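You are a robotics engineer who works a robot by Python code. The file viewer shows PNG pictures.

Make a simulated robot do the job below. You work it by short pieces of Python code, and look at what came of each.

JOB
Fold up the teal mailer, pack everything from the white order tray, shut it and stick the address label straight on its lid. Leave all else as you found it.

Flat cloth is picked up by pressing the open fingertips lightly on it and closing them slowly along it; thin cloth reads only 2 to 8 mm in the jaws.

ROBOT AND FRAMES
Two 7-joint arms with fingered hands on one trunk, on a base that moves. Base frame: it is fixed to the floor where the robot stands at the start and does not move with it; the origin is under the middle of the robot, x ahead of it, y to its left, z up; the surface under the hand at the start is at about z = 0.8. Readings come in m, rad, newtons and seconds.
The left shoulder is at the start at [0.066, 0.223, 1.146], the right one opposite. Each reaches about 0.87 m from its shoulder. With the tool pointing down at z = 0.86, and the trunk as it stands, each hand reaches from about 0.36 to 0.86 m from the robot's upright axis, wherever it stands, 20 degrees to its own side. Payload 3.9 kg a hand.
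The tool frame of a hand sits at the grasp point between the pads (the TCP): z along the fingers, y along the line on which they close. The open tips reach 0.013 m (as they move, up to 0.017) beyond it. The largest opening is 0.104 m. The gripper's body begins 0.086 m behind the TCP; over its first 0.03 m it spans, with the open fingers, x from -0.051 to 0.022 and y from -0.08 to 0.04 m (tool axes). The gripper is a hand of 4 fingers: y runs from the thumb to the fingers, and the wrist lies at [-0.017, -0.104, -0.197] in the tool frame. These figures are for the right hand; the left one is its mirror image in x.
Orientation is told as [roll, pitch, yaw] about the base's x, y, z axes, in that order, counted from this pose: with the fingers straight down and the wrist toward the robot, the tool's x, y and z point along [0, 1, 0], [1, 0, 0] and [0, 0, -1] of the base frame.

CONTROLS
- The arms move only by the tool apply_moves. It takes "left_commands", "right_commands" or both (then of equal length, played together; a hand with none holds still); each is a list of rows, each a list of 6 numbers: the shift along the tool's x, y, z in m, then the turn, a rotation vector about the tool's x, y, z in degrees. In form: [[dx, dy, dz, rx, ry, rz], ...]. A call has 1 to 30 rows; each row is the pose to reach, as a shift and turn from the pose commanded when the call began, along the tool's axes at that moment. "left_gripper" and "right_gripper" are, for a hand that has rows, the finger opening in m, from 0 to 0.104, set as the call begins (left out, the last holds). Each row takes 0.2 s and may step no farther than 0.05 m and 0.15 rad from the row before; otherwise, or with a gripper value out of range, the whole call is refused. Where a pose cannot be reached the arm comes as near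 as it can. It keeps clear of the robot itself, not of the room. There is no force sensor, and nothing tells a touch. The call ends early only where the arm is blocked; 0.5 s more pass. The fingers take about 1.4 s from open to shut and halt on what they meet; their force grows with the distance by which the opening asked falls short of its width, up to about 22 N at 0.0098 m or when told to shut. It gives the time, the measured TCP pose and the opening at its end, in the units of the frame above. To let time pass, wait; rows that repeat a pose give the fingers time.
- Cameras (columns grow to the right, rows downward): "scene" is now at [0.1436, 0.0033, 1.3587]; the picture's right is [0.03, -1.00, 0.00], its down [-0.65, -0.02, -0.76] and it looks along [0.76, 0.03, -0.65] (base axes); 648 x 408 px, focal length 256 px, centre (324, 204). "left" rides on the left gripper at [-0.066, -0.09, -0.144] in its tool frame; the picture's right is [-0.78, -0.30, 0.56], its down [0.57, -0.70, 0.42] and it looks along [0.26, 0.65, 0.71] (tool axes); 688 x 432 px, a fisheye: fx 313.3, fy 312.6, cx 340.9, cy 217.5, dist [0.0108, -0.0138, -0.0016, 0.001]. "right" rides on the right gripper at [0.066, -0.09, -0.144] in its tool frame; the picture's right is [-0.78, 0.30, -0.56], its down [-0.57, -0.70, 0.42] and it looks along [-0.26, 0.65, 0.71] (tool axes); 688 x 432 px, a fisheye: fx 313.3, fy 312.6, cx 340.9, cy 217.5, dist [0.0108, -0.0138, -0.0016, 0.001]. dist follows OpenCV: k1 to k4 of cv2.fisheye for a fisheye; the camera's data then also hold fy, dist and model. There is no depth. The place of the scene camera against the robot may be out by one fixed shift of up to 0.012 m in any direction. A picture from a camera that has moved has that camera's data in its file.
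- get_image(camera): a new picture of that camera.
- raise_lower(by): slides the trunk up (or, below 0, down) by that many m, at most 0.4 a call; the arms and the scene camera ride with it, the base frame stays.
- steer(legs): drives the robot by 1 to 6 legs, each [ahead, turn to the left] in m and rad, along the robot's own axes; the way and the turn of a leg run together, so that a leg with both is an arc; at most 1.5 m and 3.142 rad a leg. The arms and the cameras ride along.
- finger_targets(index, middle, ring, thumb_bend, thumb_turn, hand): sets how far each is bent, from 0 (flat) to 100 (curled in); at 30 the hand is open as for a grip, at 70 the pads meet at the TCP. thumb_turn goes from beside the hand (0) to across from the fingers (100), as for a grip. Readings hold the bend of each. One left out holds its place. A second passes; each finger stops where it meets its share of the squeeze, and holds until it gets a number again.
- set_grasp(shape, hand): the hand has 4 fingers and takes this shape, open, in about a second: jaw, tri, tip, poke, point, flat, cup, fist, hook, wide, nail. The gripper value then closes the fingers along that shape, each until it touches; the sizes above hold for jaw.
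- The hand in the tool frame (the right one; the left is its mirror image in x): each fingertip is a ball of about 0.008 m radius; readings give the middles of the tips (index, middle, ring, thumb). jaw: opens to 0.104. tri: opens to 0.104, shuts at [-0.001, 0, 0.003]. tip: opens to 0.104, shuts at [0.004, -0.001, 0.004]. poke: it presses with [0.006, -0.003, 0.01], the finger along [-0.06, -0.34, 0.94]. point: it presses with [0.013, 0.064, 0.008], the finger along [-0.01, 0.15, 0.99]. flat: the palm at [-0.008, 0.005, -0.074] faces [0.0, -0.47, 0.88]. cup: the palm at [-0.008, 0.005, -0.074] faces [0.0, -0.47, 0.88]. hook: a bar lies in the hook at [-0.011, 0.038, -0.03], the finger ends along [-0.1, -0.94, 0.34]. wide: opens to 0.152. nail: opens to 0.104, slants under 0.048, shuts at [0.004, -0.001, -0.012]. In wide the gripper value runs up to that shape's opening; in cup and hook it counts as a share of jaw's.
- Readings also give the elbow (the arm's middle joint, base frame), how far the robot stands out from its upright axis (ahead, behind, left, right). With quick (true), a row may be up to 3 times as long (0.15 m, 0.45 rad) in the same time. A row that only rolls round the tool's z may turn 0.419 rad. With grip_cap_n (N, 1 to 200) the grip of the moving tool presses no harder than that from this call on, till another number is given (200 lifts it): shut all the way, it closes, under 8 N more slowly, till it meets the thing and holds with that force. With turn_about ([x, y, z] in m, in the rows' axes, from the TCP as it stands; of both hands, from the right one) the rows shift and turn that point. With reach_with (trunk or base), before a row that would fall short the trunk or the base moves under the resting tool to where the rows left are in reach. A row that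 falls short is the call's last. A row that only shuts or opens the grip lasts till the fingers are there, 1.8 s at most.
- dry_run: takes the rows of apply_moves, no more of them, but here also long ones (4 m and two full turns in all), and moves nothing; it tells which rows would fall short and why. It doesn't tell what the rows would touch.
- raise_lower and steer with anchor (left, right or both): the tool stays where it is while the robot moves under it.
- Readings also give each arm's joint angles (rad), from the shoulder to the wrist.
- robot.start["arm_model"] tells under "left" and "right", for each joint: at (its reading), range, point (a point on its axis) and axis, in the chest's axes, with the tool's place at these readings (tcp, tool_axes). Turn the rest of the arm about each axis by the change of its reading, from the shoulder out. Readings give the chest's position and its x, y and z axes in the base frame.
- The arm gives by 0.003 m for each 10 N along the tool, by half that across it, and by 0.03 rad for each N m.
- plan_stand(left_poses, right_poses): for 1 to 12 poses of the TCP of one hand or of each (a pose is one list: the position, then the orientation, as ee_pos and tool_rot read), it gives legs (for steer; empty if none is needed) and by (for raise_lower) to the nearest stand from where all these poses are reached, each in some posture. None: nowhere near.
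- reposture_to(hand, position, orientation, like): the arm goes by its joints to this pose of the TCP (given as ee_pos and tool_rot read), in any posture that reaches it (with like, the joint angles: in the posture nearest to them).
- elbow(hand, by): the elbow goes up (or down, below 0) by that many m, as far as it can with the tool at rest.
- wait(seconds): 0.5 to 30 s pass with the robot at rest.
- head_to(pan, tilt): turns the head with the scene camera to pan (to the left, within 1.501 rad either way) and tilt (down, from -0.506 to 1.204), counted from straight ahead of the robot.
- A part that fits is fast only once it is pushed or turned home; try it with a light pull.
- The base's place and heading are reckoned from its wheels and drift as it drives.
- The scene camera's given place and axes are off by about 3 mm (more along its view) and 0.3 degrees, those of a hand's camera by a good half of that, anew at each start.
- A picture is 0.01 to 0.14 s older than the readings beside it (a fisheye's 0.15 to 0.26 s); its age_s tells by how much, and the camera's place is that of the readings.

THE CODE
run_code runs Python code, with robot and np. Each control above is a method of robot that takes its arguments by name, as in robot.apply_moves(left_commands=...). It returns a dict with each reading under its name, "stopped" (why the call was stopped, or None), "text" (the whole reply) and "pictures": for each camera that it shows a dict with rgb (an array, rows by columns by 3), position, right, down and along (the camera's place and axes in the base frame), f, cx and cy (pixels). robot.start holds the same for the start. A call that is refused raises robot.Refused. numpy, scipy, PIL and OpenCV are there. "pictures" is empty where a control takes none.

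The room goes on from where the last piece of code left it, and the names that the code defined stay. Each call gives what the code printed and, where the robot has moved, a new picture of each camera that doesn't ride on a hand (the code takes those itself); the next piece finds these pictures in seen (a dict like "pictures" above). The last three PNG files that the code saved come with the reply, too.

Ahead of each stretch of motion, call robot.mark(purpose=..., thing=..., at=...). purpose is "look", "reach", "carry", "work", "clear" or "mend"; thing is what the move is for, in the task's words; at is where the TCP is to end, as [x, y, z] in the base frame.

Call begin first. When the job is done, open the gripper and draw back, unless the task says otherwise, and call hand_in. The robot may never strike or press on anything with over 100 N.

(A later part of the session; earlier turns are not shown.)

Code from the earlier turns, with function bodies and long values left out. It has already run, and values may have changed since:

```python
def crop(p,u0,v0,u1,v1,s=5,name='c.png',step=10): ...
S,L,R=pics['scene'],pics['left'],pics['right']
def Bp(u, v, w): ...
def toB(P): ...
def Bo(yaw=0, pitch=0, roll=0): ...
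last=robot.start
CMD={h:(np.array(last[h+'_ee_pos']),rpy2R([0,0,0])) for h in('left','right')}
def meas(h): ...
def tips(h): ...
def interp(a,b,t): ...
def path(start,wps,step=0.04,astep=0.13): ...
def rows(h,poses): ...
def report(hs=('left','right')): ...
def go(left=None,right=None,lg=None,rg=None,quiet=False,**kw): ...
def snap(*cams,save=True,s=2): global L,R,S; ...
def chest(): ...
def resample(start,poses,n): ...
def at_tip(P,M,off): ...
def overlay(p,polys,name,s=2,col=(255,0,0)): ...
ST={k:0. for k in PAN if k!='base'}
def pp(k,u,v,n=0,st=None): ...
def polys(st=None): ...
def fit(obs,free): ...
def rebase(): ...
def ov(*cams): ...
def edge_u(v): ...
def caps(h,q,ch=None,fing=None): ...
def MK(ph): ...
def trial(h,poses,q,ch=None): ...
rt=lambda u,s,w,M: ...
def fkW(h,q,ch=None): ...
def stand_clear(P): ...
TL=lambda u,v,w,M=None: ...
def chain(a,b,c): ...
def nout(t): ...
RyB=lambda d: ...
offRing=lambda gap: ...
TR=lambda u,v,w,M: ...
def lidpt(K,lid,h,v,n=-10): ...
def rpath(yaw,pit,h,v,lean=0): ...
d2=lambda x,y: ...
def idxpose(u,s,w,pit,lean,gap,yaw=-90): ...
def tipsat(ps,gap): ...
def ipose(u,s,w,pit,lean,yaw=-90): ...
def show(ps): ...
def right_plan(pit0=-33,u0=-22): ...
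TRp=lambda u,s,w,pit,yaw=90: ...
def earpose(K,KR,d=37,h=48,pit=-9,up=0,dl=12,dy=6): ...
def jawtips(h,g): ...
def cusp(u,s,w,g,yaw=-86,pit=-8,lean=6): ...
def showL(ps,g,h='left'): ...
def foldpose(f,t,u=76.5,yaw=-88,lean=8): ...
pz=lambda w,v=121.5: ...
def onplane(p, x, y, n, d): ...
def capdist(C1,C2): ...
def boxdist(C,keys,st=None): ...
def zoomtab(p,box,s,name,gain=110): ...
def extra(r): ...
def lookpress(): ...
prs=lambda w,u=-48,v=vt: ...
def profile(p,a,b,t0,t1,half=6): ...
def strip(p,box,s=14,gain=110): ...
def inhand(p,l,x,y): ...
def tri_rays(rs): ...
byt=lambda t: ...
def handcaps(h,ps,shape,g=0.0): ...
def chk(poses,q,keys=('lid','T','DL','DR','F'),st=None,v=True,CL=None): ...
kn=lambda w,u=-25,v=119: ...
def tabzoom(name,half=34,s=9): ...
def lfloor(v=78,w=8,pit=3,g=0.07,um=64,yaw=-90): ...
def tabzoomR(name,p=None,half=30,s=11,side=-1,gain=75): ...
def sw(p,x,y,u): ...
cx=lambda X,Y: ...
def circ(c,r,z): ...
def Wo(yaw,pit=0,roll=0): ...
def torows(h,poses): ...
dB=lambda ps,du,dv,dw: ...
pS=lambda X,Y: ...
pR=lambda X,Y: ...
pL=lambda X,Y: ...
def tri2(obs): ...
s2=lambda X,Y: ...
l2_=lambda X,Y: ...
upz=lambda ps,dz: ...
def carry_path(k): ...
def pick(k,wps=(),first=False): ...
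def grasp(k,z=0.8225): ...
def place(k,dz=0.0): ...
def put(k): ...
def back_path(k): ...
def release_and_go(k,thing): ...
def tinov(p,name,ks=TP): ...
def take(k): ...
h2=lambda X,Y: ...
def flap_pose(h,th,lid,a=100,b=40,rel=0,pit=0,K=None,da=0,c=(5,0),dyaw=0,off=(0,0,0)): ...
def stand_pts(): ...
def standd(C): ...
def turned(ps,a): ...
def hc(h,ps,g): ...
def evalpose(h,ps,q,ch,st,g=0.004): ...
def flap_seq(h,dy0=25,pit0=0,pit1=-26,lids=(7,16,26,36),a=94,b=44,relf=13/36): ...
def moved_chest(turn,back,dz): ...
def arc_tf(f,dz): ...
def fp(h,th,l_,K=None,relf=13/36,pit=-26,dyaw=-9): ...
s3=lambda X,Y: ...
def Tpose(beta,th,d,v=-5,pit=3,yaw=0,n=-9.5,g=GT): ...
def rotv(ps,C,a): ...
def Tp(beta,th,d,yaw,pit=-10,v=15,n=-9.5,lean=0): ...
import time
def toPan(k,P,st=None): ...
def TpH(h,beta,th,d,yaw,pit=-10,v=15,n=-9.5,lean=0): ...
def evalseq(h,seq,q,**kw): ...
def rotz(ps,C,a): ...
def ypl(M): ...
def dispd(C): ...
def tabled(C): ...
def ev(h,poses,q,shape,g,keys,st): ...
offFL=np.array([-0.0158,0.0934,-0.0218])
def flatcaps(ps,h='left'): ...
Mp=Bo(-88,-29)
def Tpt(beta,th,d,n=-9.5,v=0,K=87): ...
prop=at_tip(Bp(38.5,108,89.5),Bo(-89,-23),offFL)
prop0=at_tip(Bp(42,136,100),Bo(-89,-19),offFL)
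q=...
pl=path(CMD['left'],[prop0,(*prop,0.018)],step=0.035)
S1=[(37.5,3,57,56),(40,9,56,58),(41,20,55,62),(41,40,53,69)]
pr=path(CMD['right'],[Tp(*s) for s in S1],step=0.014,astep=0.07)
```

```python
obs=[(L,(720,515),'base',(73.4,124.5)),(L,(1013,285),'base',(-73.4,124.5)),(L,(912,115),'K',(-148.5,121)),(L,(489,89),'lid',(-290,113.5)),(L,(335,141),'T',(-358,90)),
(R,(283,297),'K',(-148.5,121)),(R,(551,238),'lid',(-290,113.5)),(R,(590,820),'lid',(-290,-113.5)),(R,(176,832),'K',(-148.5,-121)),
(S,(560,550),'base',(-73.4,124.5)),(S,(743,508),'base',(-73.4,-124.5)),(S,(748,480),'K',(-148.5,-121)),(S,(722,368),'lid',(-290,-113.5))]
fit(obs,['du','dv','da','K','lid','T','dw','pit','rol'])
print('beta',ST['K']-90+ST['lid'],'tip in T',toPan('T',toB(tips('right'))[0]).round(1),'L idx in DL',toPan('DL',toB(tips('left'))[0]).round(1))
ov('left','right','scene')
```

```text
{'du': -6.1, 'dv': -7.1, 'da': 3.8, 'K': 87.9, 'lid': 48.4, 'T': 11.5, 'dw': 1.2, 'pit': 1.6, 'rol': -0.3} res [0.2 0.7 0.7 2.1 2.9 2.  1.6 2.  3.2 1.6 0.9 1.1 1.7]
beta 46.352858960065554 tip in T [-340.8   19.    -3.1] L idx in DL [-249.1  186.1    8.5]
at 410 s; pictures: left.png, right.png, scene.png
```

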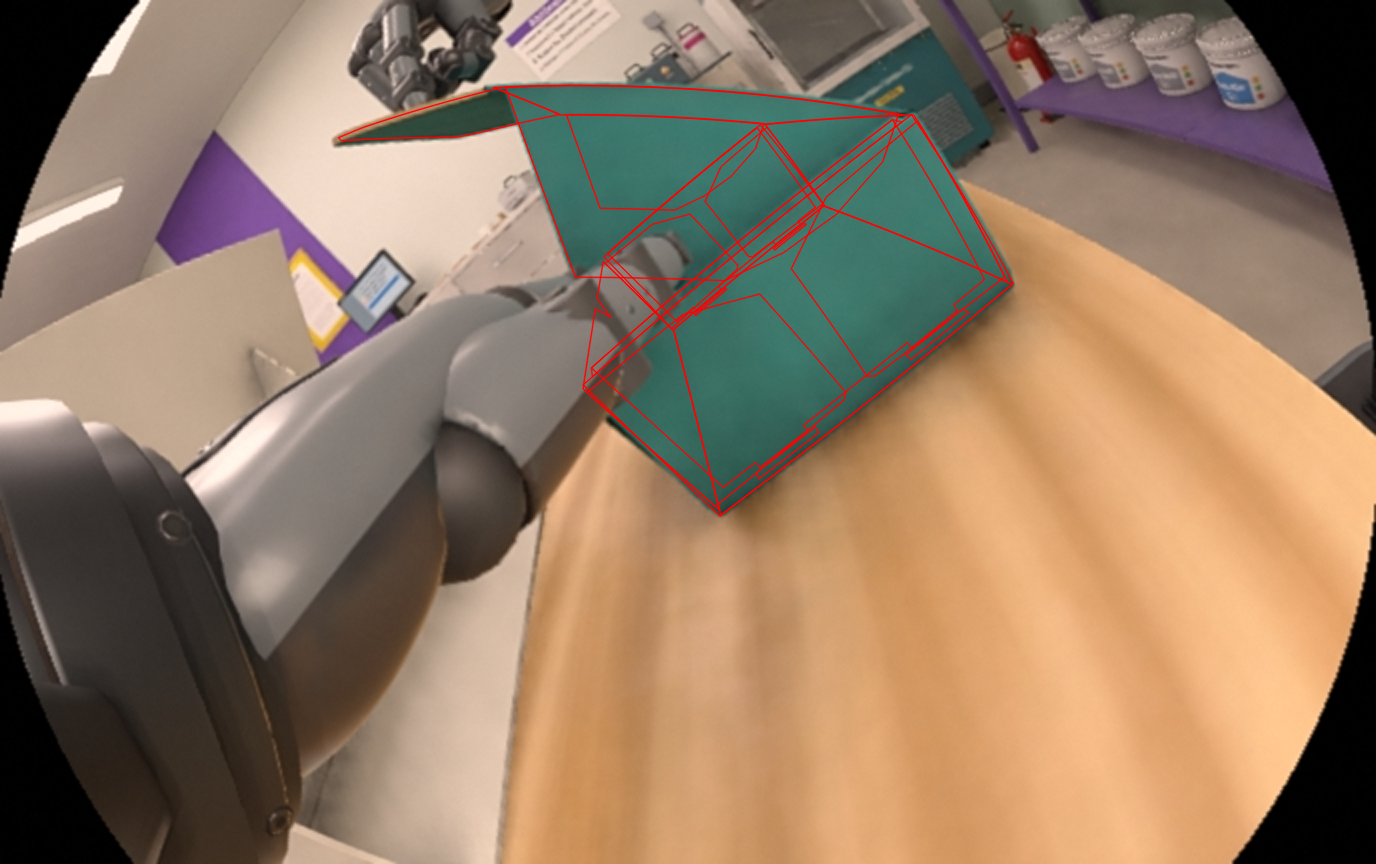

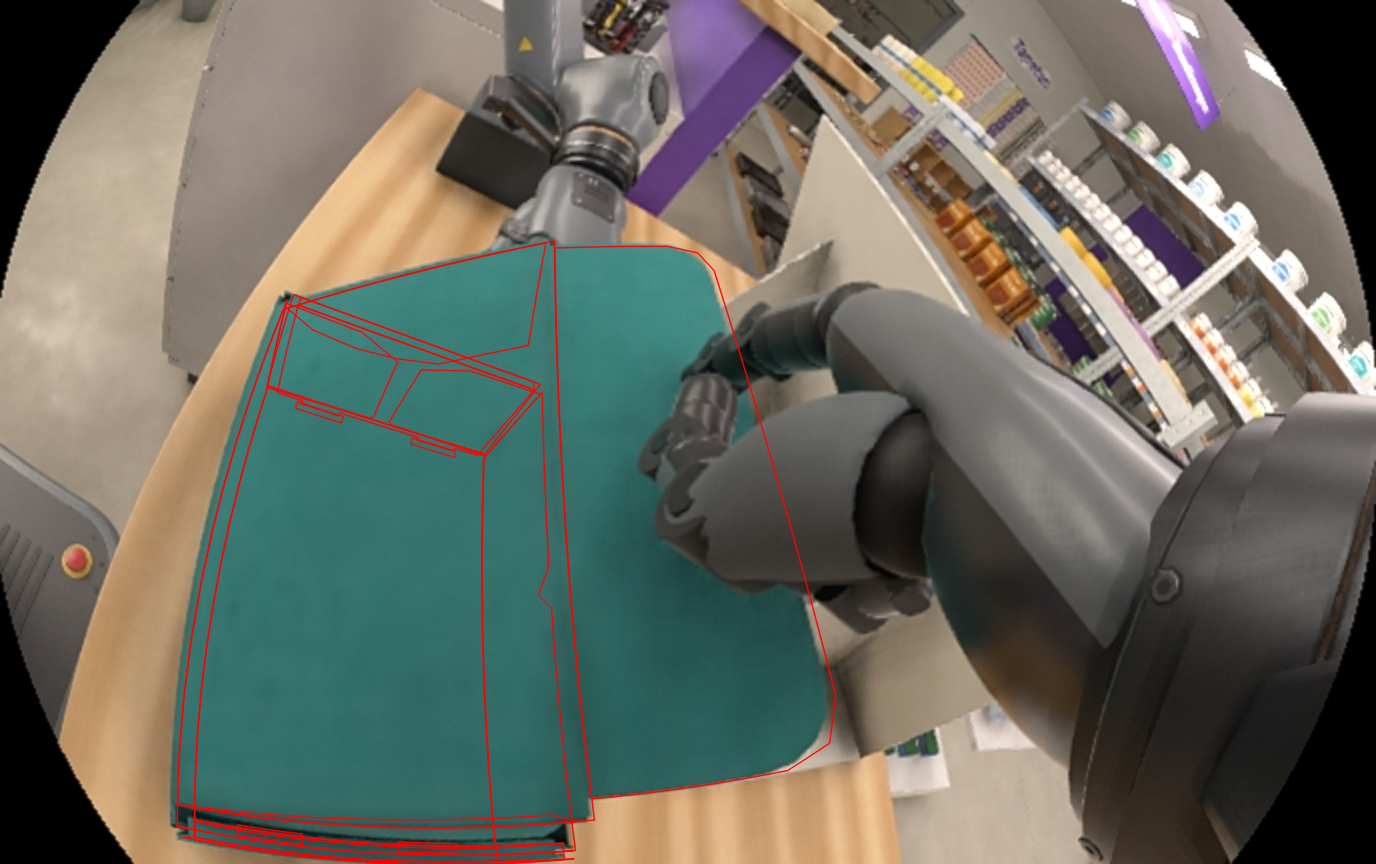

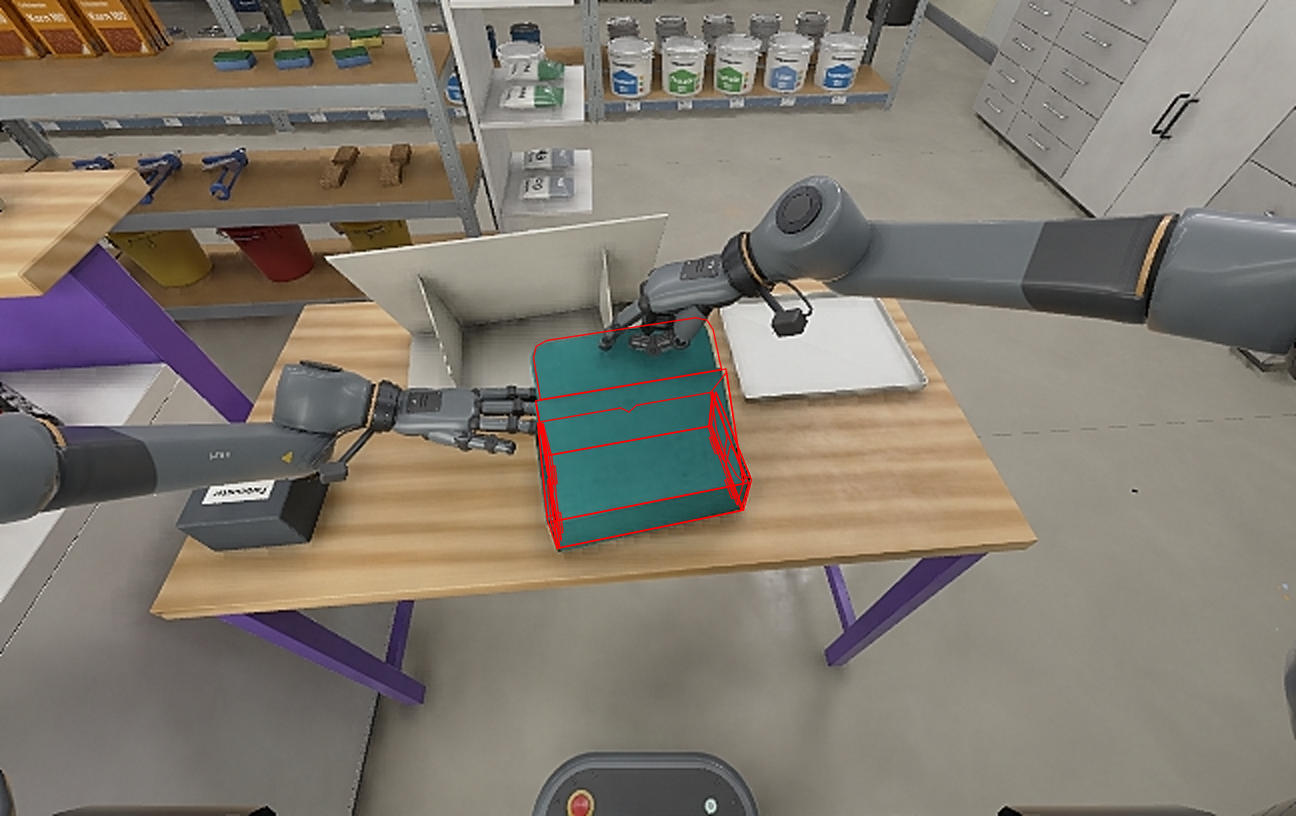

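```python
rebase(); ST.update(dw=0,pit=0,rol=0); report(['left'])
l0=CMD['left']; tg=dB(l0,0,1,-12)
robot.mark(purpose='work',thing='teal mailer, hold it down by the left wall',at=tg[0].round(3).tolist())
go(left=path(l0,[tg],step=0.004)); print(last['left_fingertips'])
time.sleep(0.3); snap('scene','left','right'); ov('left','right')
crop(S,230,170,330,260,10,'c.png')
```

```text
{'c': array([ 0.61887482, -0.18924464]), 'a': 18.564690072583538, 'z': 0.8035}
left tcpB [ 69.1 187.3  31.8] errB [-2.7 -1.1 -1.1] aerr [-0.6 -0.2  0.2] gap 0.0961 flat bend [2.0, 0.0, 0.0, 33.0, 0.0]
   tipsB [[49.6, 111.4, 90.8], [76.3, 96.9, 91.3], [104.8, 106.0, 92.0], [25.5, 156.8, 98.6]] q [0.998, 1.199, -1.808, 1.391, 0.113, 0.836, 0.833]
left tcpB [ 70.8 187.   18.8] errB [-1.  -2.4 -2.1] aerr [-0.8 -0.2  0. ] gap 0.0 flat bend [0.0, 0.0, 0.0, 33.0, 0.0]
   tipsB [[49.2, 110.0, 82.0], [77.8, 96.8, 78.7], [106.4, 105.9, 79.3], [27.3, 156.9, 85.8]] q [0.977, 1.168, -1.805, 1.346, 0.126, 0.855, 0.812]
[[-0.0178, 0.0969, -0.0263], [0.0114, 0.1063, -0.0185], [0.0395, 0.097, -0.0233], [-0.042, 0.0565, -0.0482]]
at 412 s; pictures: scene, left.png, right.png, c.png
```

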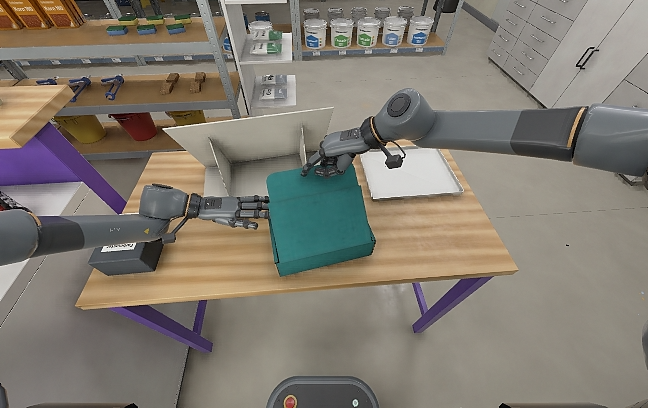

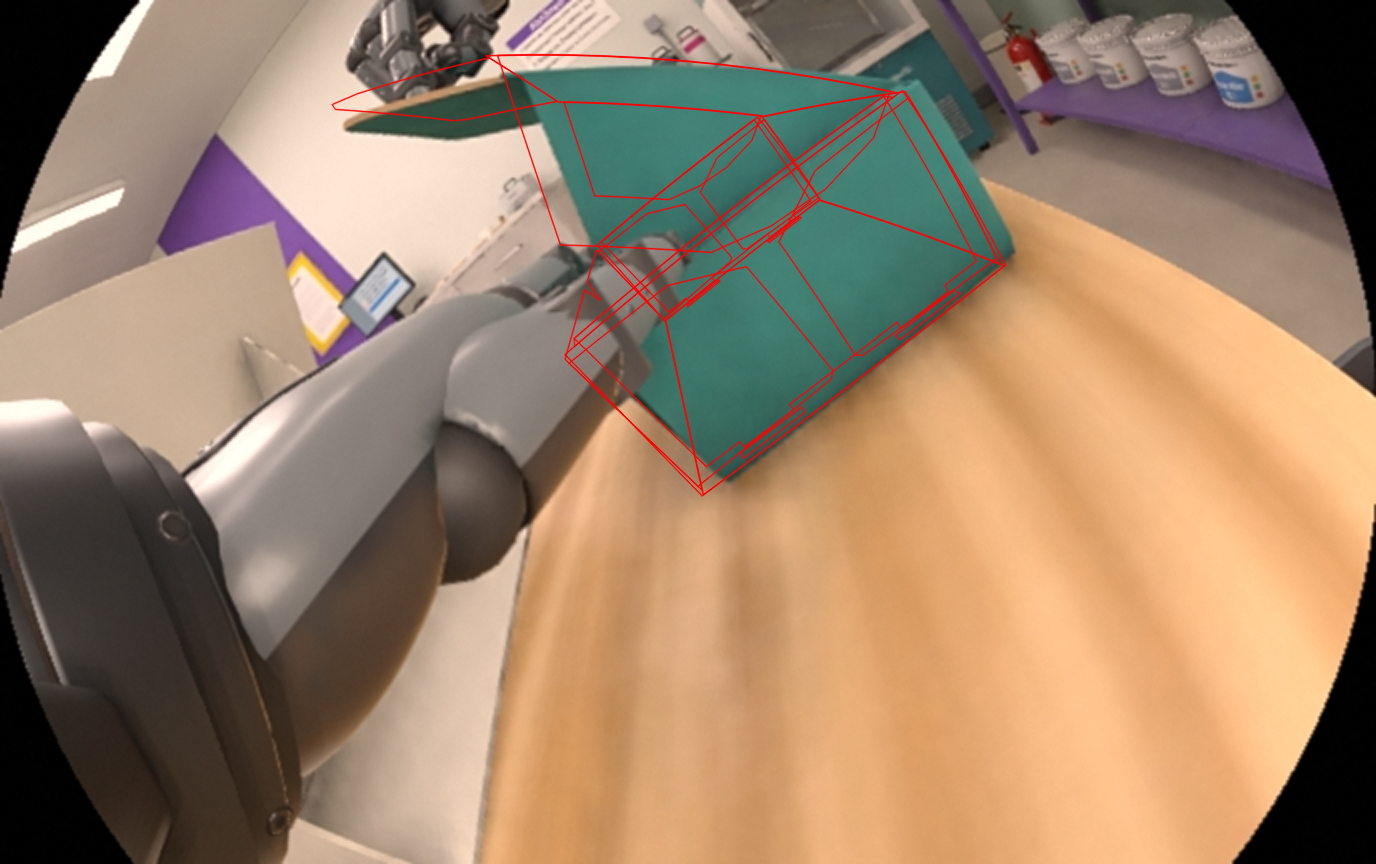

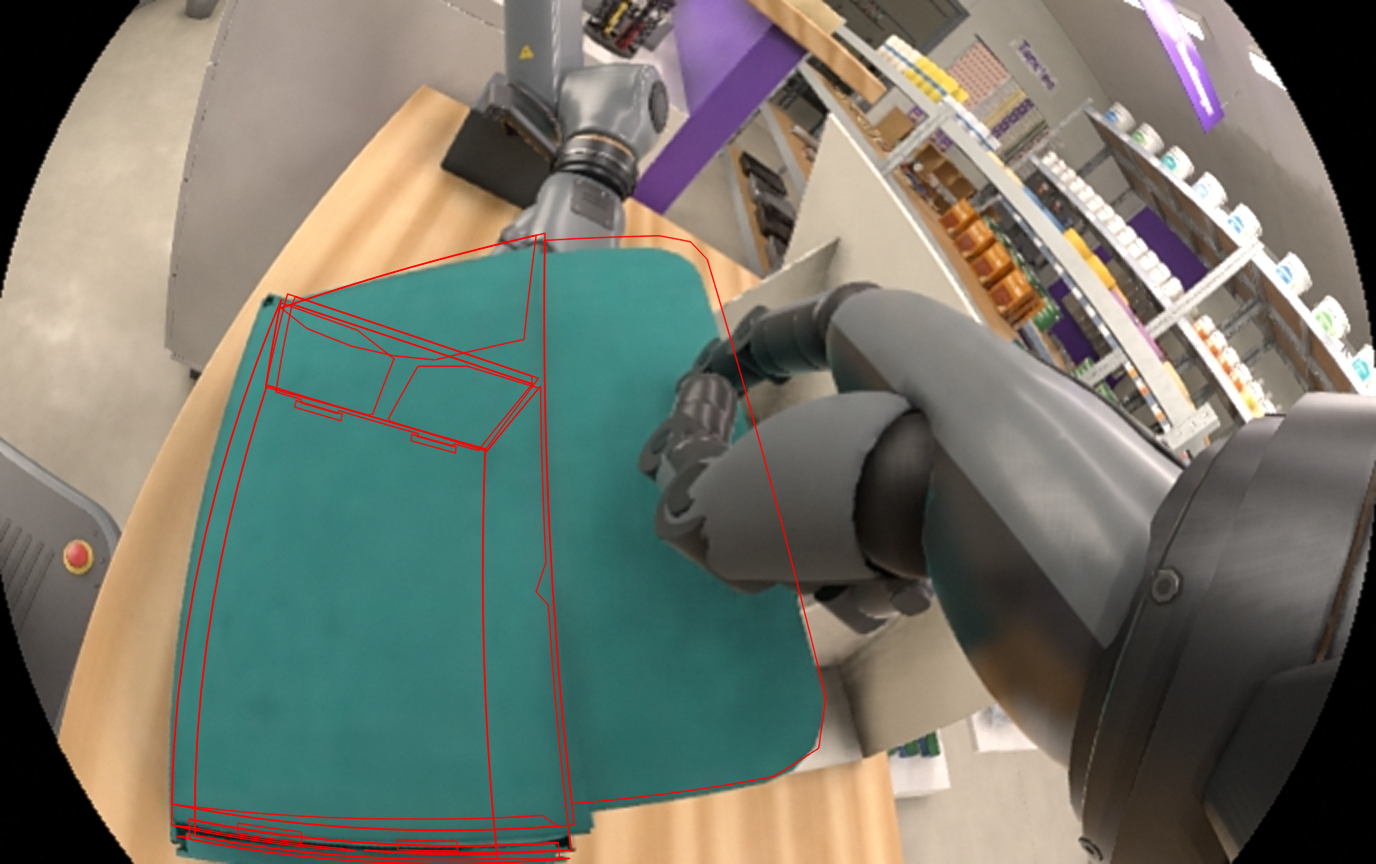

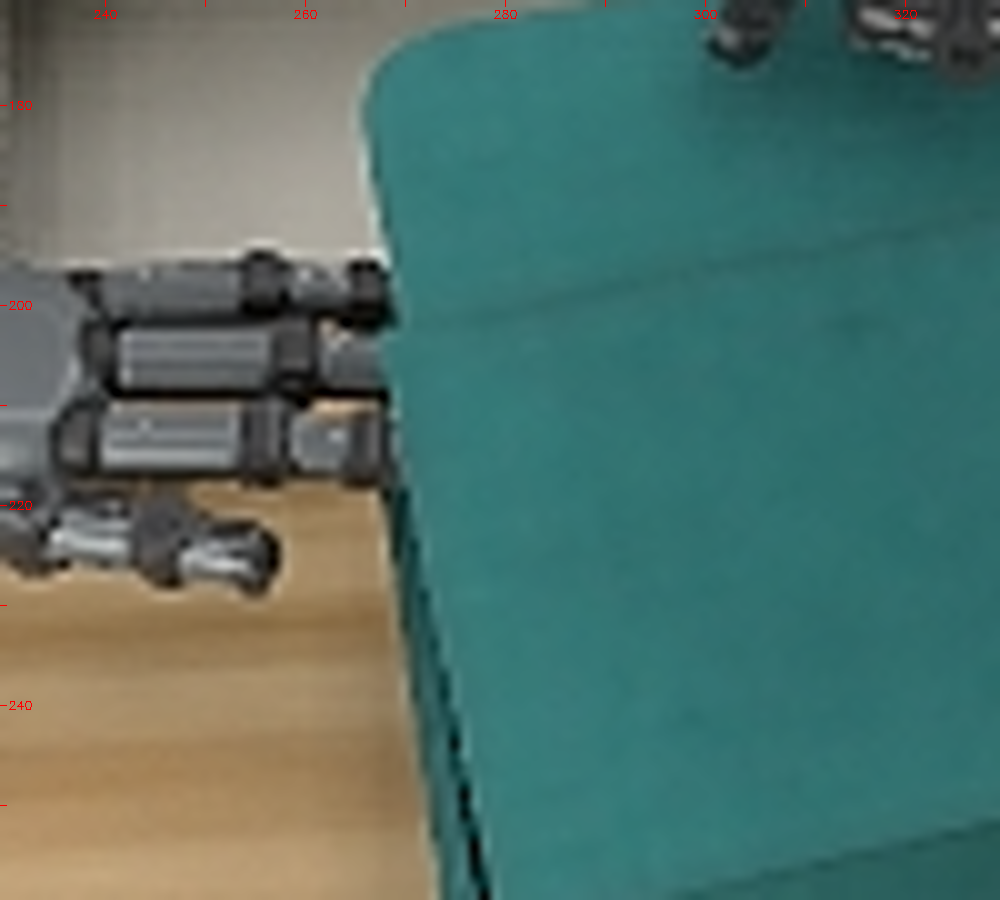

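```python
obs=[(L,(728,480),'base',(73.4,124.5)),(L,(1015,250),'base',(-73.4,124.5)),(L,(918,82),'K',(-148.5,121)),(L,(508,74),'lid',(-290,113.5)),(L,(345,125),'T',(-358,90)),
(R,(267,296),'K',(-148.5,121)),(R,(545,250),'lid',(-290,113.5)),(R,(594,828),'lid',(-290,-113.5)),(R,(176,845),'K',(-148.5,-121))]
fit(obs,['du','dv','da','K','lid','T','dw','pit','rol'])
print('beta',ST['K']-90+ST['lid'],'tip in T',toPan('T',toB(tips('right'))[0]).round(1),'L idx in DL',toPan('DL',toB(tips('left'))[0]).round(1))
print('left tips in box',toPan('base',toB(tips('left'))).round(1)); report(['right'])
ov('left','scene'); crop(L,230,90,380,240,7,'c.png')
```

```text
{'du': -5.6, 'dv': -3.6, 'da': 2.4, 'K': 89.4, 'lid': 51.4, 'T': 6.1, 'dw': -0.3, 'pit': 0.5, 'rol': -0.4} res [0.3 1.1 1.8 2.2 0.1 3.5 5.3 0.6 1. ]
beta 50.800661094331076 tip in T [-340.2   15.5   -6.1] L idx in DL [-257.   190.4    9.2]
left tips in box [[ 58.8 110.6  83.7]
 [ 86.8  96.3  80.4]
 [115.8 104.1  81.3]
 [ 38.8 158.4  87.6]]
right tcpB [ 56.5 -43.6 185.8] errB [-3.4  0.1 -3.8] aerr [ 0.3  0.  -0. ] gap 0.0002 point bend [30.0, 100.0, 100.0, 99.0, 87.0]
   tipsB [[69.5, 16.5, 196.1], [59.6, -64.0, 239.8], [75.2, -74.6, 244.4], [49.3, -13.3, 218.6]] q [1.428, 1.04, -1.693, 1.562, -0.609, 0.567, 1.96]
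at 412 s; pictures: left.png, scene.png, c.png
```

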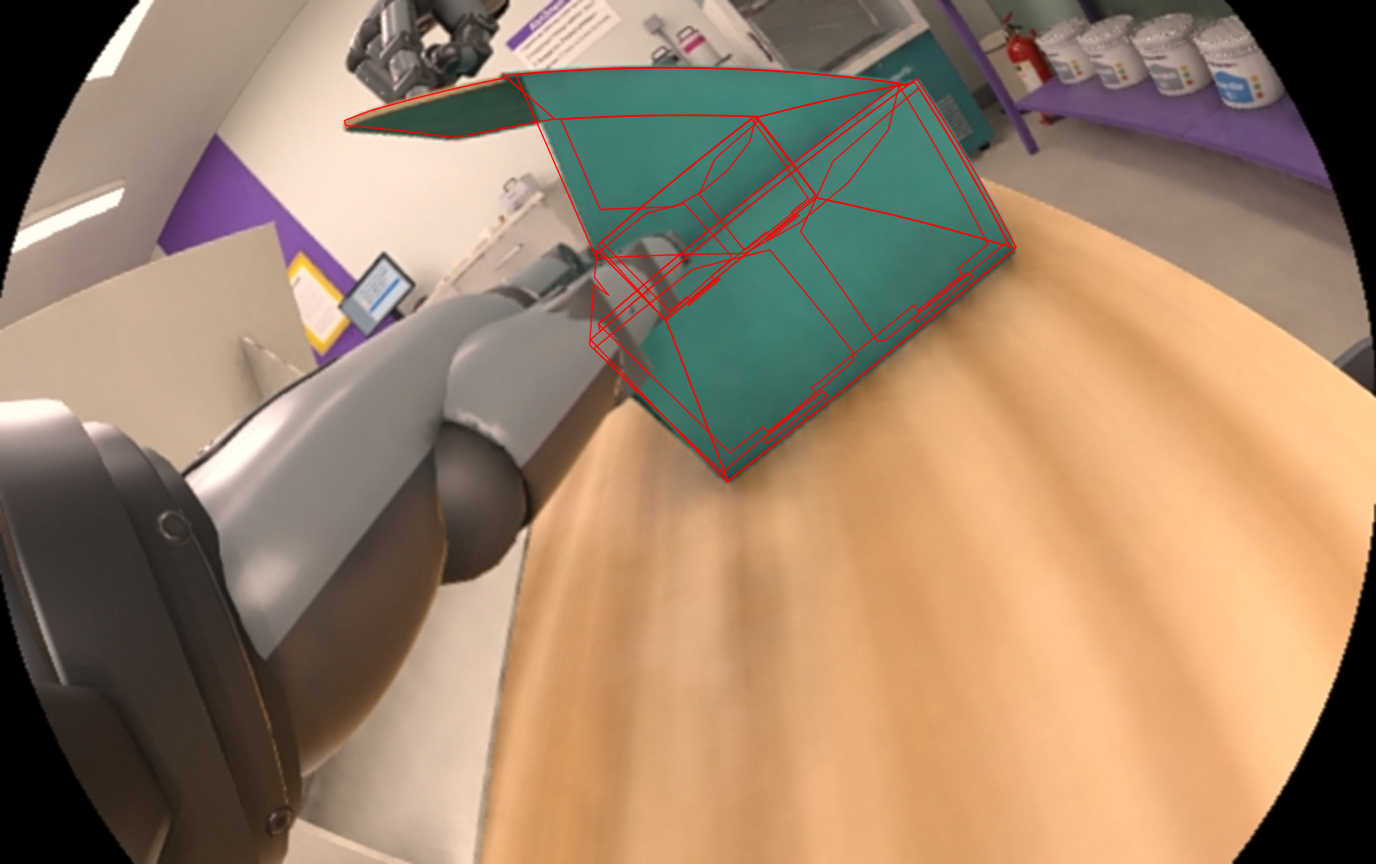

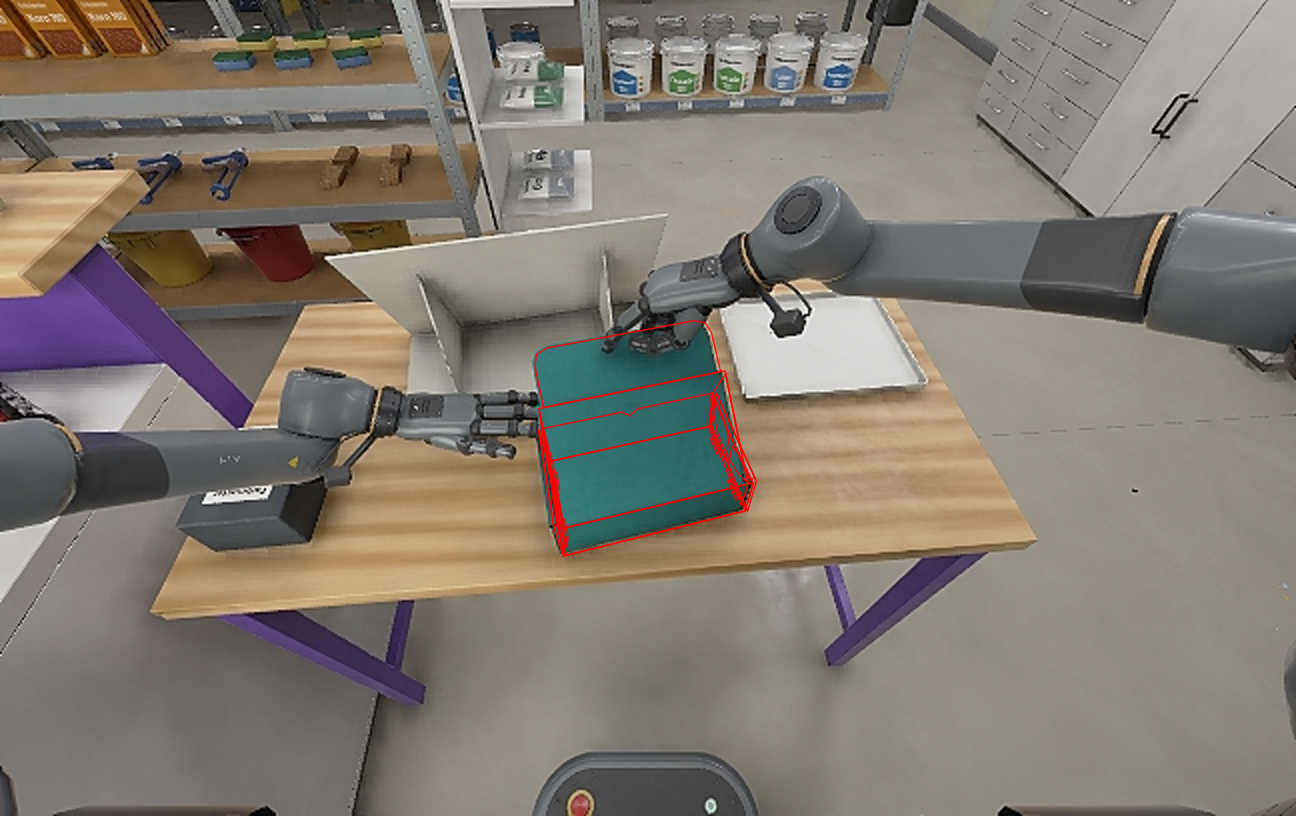

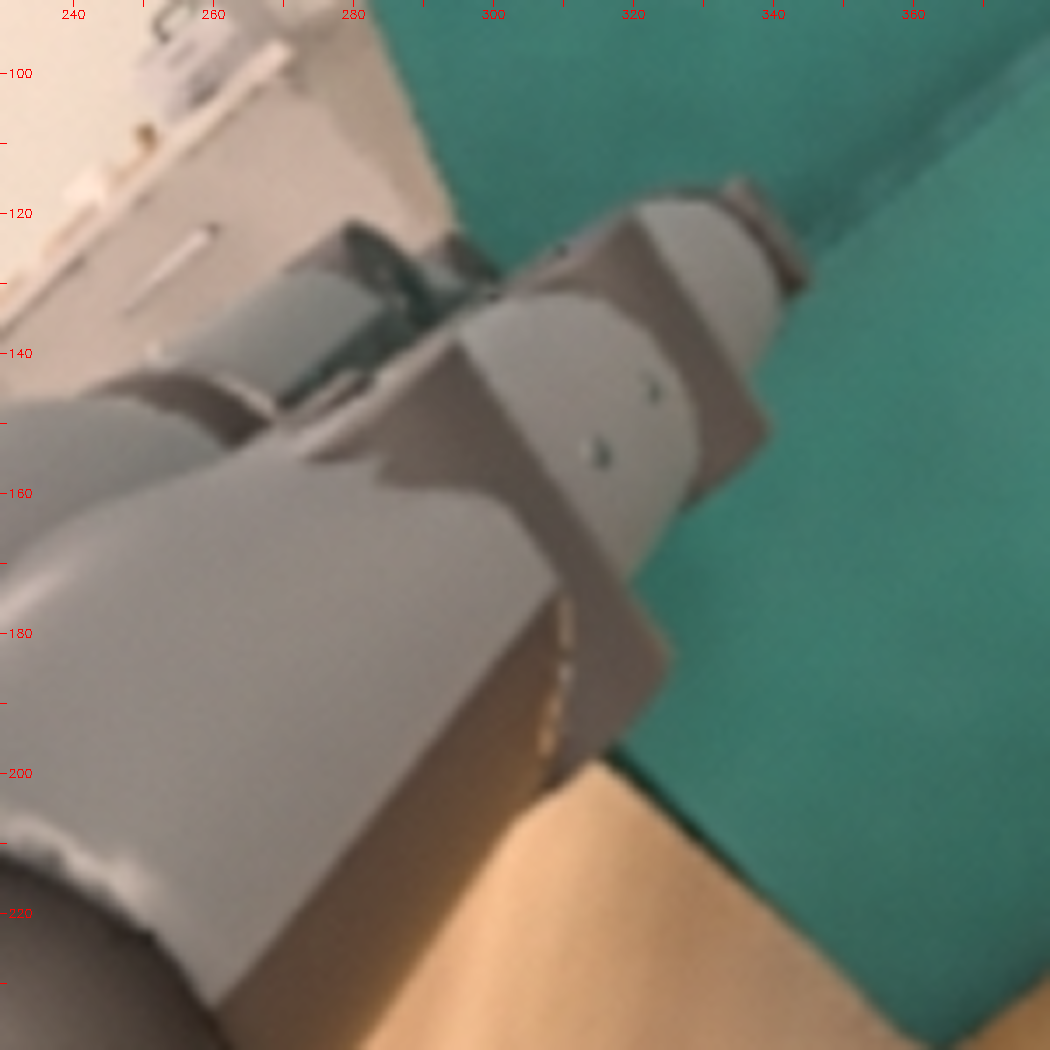

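```python
rebase(); ST.update(dw=0,pit=0,rol=0,lid=ST['K']-88+ST['lid'],K=88)
def Tpt(beta,th,d,n=-9.5,v=0,K=87.7):
    return pp('T',-290-d,v,n,{**ST,'K':K,'lid':beta+90-K,'T':th})
print(chest()[0], 'edge u at v=124,-124',edge_u(124),edge_u(-124))
qr=np.array(last['right_joint angles'])
for v,pit in [(15,-10),(-15,-10),(15,0),(60,-5)]:
    print('v',v,'pit',pit)
    evalseq('right',[(44,60,51,76),(46,103,45,91),(62,104,45,94),(67,101,45,95)],qr,v=v,pit=pit)
```

```text
{'c': array([ 0.61470505, -0.19442234]), 'a': 20.946850001459783, 'z': 0.8035}
[ 0.1245 -0.2565  1.2333] edge u at v=124,-124 -104.25992711348981 -148.99503467514114
v 15 pit -10
(44, 60, 51, 76) [38.07  0.    0.94  1.33] (90, 'dI', 'F') (18, 't2', 'T') (59, 'palmI', 'T') (111, 'palmR')
(46, 103, 45, 91) [15.31  0.    0.94  1.08] (59, 'dI', 'F') (8, 't2', 'T') (35, 'palmI', 'T') (106, 'wrist')
(62, 104, 45, 94) [5.84 0.   0.81 0.84] (18, 'dI', 'F') (4, 't2', 'T') (23, 'palmI', 'T') (91, 'wrist')
(67, 101, 45, 95) [2.27 0.   0.71 0.75] (6, 'dI', 'F') (4, 't2', 'T') (22, 'palmI', 'T') (88, 'wrist')
v -15 pit -10
(44, 60, 51, 76) [33.8   0.    0.95  1.31] (90, 'dI', 'F') (18, 't2', 'T') (59, 'palmI', 'T') (110, 'palmR')
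(46, 103, 45, 91) [10.91  0.    0.9   1.05] (59, 'dI', 'F') (8, 't2', 'T') (35, 'palmI', 'T') (117, 'palmR')
(62, 104, 45, 94) [1.64 0.   0.77 0.81] (18, 'dI', 'F') (4, 't2', 'T') (23, 'palmI', 'T') (103, 'wrist')
(67, 101, 45, 95) [-1.91  0.    0.67  0.71] (5, 'dI', 'F') (4, 't2', 'T') (22, 'palmI', 'T') (101, 'wrist')
v 15 pit 0
(44, 60, 51, 76) [45.82  0.    0.81  1.32] (90, 'dI', 'F') (24, 't2', 'T') (67, 'palmI', 'T') (108, 'palmR')
(46, 103, 45, 91) [23.96  0.    0.84  1.14] (59, 'dI', 'F') (10, 't2', 'T') (40, 'palmI', 'T') (103, 'wrist')
(62, 104, 45, 94) [15.49  0.    0.83  0.94] (18, 'dI', 'F') (4, 't2', 'T') (28, 'palmI', 'T') (82, 'wrist')
(67, 101, 45, 95) [12.39  0.    0.82  0.86] (6, 'dI', 'F') (4, 't2', 'T') (27, 'palmI', 'T') (77, 'wrist')
v 60 pit -5
(44, 60, 51, 76) [47.89  0.    0.85  1.34] (90, 'dI', 'F') (21, 't2', 'T') (63, 'palmI', 'T') (111, 'palmR')
(46, 103, 45, 91) [25.7   0.    0.88  1.13] (59, 'dI', 'F') (10, 't2', 'T') (38, 'palmI', 'T') (100, 'wrist')
(62, 104, 45, 94) [16.34  0.    0.87  0.91] (18, 'dI', 'F') (4, 't2', 'T') (26, 'palmI', 'T') (78, 'wrist')
(67, 101, 45, 95) [12.89  0.    0.79  0.83] (5, 'dI', 'F') (4, 't2', 'T') (25, 'palmI', 'T') (71, 'wrist')
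at 412 s; pictures: none, as the robot has not moved
```

```python
offFL=np.array([-0.0178,0.0969,-0.0263])
def flatcaps(ps,h='left'):
    sg=1 if h=='left' else -1
    T=lambda x,y,z: toB(ps[0]+ps[1]@np.array([x*sg,y,z])); C={}
    for n,k,t in (('I',(-0.013,0.028,-0.078),offFL),('M',(0.010,0.03,-0.076),(0.0114,0.1063,-0.0185)),('R',(0.032,0.028,-0.076),(0.0395,0.097,-0.0233))):
        k=np.array(k);t=np.array(t); m=(k+t)/2+np.array([0,0.003,-0.004])
        C['p'+n]=(T(*k),T(*m),10); C['d'+n]=(T(*m),T(*t),8.5)
    C['t1']=(T(-0.005,-0.045,-0.1),T(-0.04,0.0,-0.07),16); C['t2']=(T(-0.04,0.0,-0.07),T(-0.042,0.0565,-0.0482),10)
    return C
report()
print(ypl(CMD['left'][1]),ypl(CMD['right'][1]))
eL=np.array([2.0,1.5,1.5])  # the left arm ends about this much short of its aim
def Lp(u,v,w,yaw=-93,pit=-21): return at_tip(Bp(*(np.array([u,v,w])+eL)),Bo(yaw,pit),offFL)
wl=[Lp(57,111,94,-94,-22),Lp(33,111,93),Lp(33,111,83),Lp(33,111,77)]
q=np.array(last['left_joint angles']); st34={**ST,'lid':36}
for ps in [meas('left')]+wl:
    o,q=trial('left',[ps],q); C=flatcaps(ps); C2=caps('left',q); A={**C,**C2}
    print(toB(ps[0]).round(),boxdist(C,['DL'],st34),boxdist(C,['BL']),boxdist(C,['F']),standd(A),dispd(A),tabled(A),o.round(2)[0])
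g1=Tp(43,2,54,64,pit=-7,v=35,n=-9); g2=Tp(34,1,55,60,pit=-5,v=70,n=-9)
evalseq('right',[(34,1,55,60),(40,10,55,61),(40,40,53,70),(40,70,50,80),(41,90,48,86),(42,106,46,91)],qr,v=70,pit=-5)
```

```text
left tcpB [ 84.2 187.3  18.8] errB [-1.1 -2.3 -2.1] aerr [-0.8 -0.2  0. ] gap 0.0 flat bend [0.0, 0.0, 0.0, 33.0, 0.0]
   tipsB [[59.5, 111.2, 82.0], [87.5, 96.9, 78.7], [116.5, 104.7, 79.3], [39.5, 159.0, 85.8]] q [0.977, 1.168, -1.805, 1.346, 0.126, 0.855, 0.812]
right tcpB [ 60.4 -42.6 185.8] errB [-3.4  0.3 -3.8] aerr [ 0.3  0.  -0. ] gap 0.0002 point bend [30.0, 100.0, 100.0, 99.0, 87.0]
   tipsB [[75.8, 17.0, 196.1], [62.6, -63.1, 239.8], [77.8, -74.3, 244.4], [54.4, -12.0, 218.6]] q [1.428, 1.04, -1.693, 1.562, -0.609, 0.567, 1.96]
[-95.2 -23.   -0. ] [ 62.8 -10.    0. ]
[ 84. 187.  19.] (34, 'dI', 'DL') (-2, 'dI', 'BL') (4, 'dM', 'F') (101, 'palmR') (21, 'hub') (69, 't1') [9.48 0.   0.76 1.34]
[ 82. 191.  35.] (26, 'dI', 'DL') (10, 'dI', 'BL') (12, 'dM', 'F') (110, 'palmR') (36, 'hub') (85, 'dM') [12.35  0.    0.75  1.43]
[ 57. 192.  35.] (6, 'dI', 'DL') (9, 'dI', 'BL') (12, 'dM', 'F') (134, 'palmR') (48, 'hub') (84, 'dM') [15.8   0.    0.76  1.56]
[ 57. 192.  25.] (12, 'dI', 'DL') (0, 'dI', 'BL') (6, 'dM', 'F') (131, 'palmR') (41, 'hub') (74, 'dM') [15.39  0.    0.76  1.54]
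[ 57. 192.  19.] (15, 'dI', 'DL') (-6, 'dI', 'BL') (4, 'dM', 'F') (129, 'palmR') (37, 'hub') (68, 'dM') [15.13  0.    0.76  1.52]
(34, 1, 55, 60) [91.37  0.    0.61  1.81] (166, 'dI', 'F') (20, 'pR', 'T') (49, 'palmR', 'T') (181, 'palmR')
(40, 10, 55, 61) [86.87  0.    0.69  1.7 ] (144, 'dI', 'F') (24, 'pM', 'T') (53, 'palmR', 'T') (152, 'palmR')
(40, 40, 53, 70) [64.78  0.    0.82  1.5 ] (119, 'dI', 'F') (27, 't2', 'T') (62, 'palmR', 'T') (125, 'palmR')
(40, 70, 50, 80) [44.59  0.    0.87  1.32] (92, 'dI', 'F') (20, 't2', 'T') (62, 'palmI', 'T') (116, 'palmR')
(41, 90, 48, 86) [35.45  0.    0.88  1.23] (76, 'dI', 'F') (14, 't2', 'T') (49, 'palmI', 'T') (113, 'wrist')
(42, 106, 46, 91) [28.31  0.    0.89  1.17] (67, 'dI', 'F') (10, 't2', 'T') (38, 'palmI', 'T') (107, 'wrist')
at 412 s; pictures: none, as the robot has not moved
```

```python
pr=resample(CMD['right'],[g1,g2],6)
l0=CMD['left']
pl=[l0,l0,interp(l0,wl[0],0.5),wl[0],interp(wl[0],wl[1],0.3),interp(wl[0],wl[1],0.65),wl[1],interp(wl[1],wl[2],0.6),wl[2],interp(wl[2],wl[3],0.5),wl[3]]
robot.mark(purpose='mend',thing='teal mailer, hold the left wall and prop the lid',at=wl[3][0].round(3).tolist())
go(left=pl,right=pr); print(last['left_fingertips'])
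ST.update(lid=36,T=1)
time.sleep(0.3); snap('scene','left','right'); ov('left','right')
```

```text
left tcpB [ 57.8 191.   18.9] errB [ 0.8 -1.5 -0.3] aerr [-1.2 -0.2 -0.1] gap 0.0 flat bend [0.0, 0.0, 0.0, 33.0, 0.0]
   tipsB [[36.0, 112.2, 79.9], [64.5, 99.0, 76.1], [93.1, 108.0, 76.9], [14.3, 159.1, 85.0]] q [0.944, 1.258, -1.784, 1.513, 0.105, 0.733, 0.805]
right tcpB [  5.7  10.9 237.1] errB [-1.6  0.9 -1. ] aerr [ 0.   0.2 -0.1] gap 0.0964 point bend [30.0, 100.0, 100.0, 99.0, 87.0]
   tipsB [[25.6, 71.1, 243.1], [9.5, -5.4, 292.4], [24.4, -17.1, 297.2], [2.8, 44.2, 267.6]] q [1.749, 1.08, -1.871, 1.815, -0.782, 0.478, 2.4]
[[-0.0178, 0.0969, -0.0263], [0.0114, 0.1063, -0.0185], [0.0395, 0.097, -0.0233], [-0.042, 0.0565, -0.0482]]
at 414 s; pictures: scene, scene.png, left.png, right.png
```

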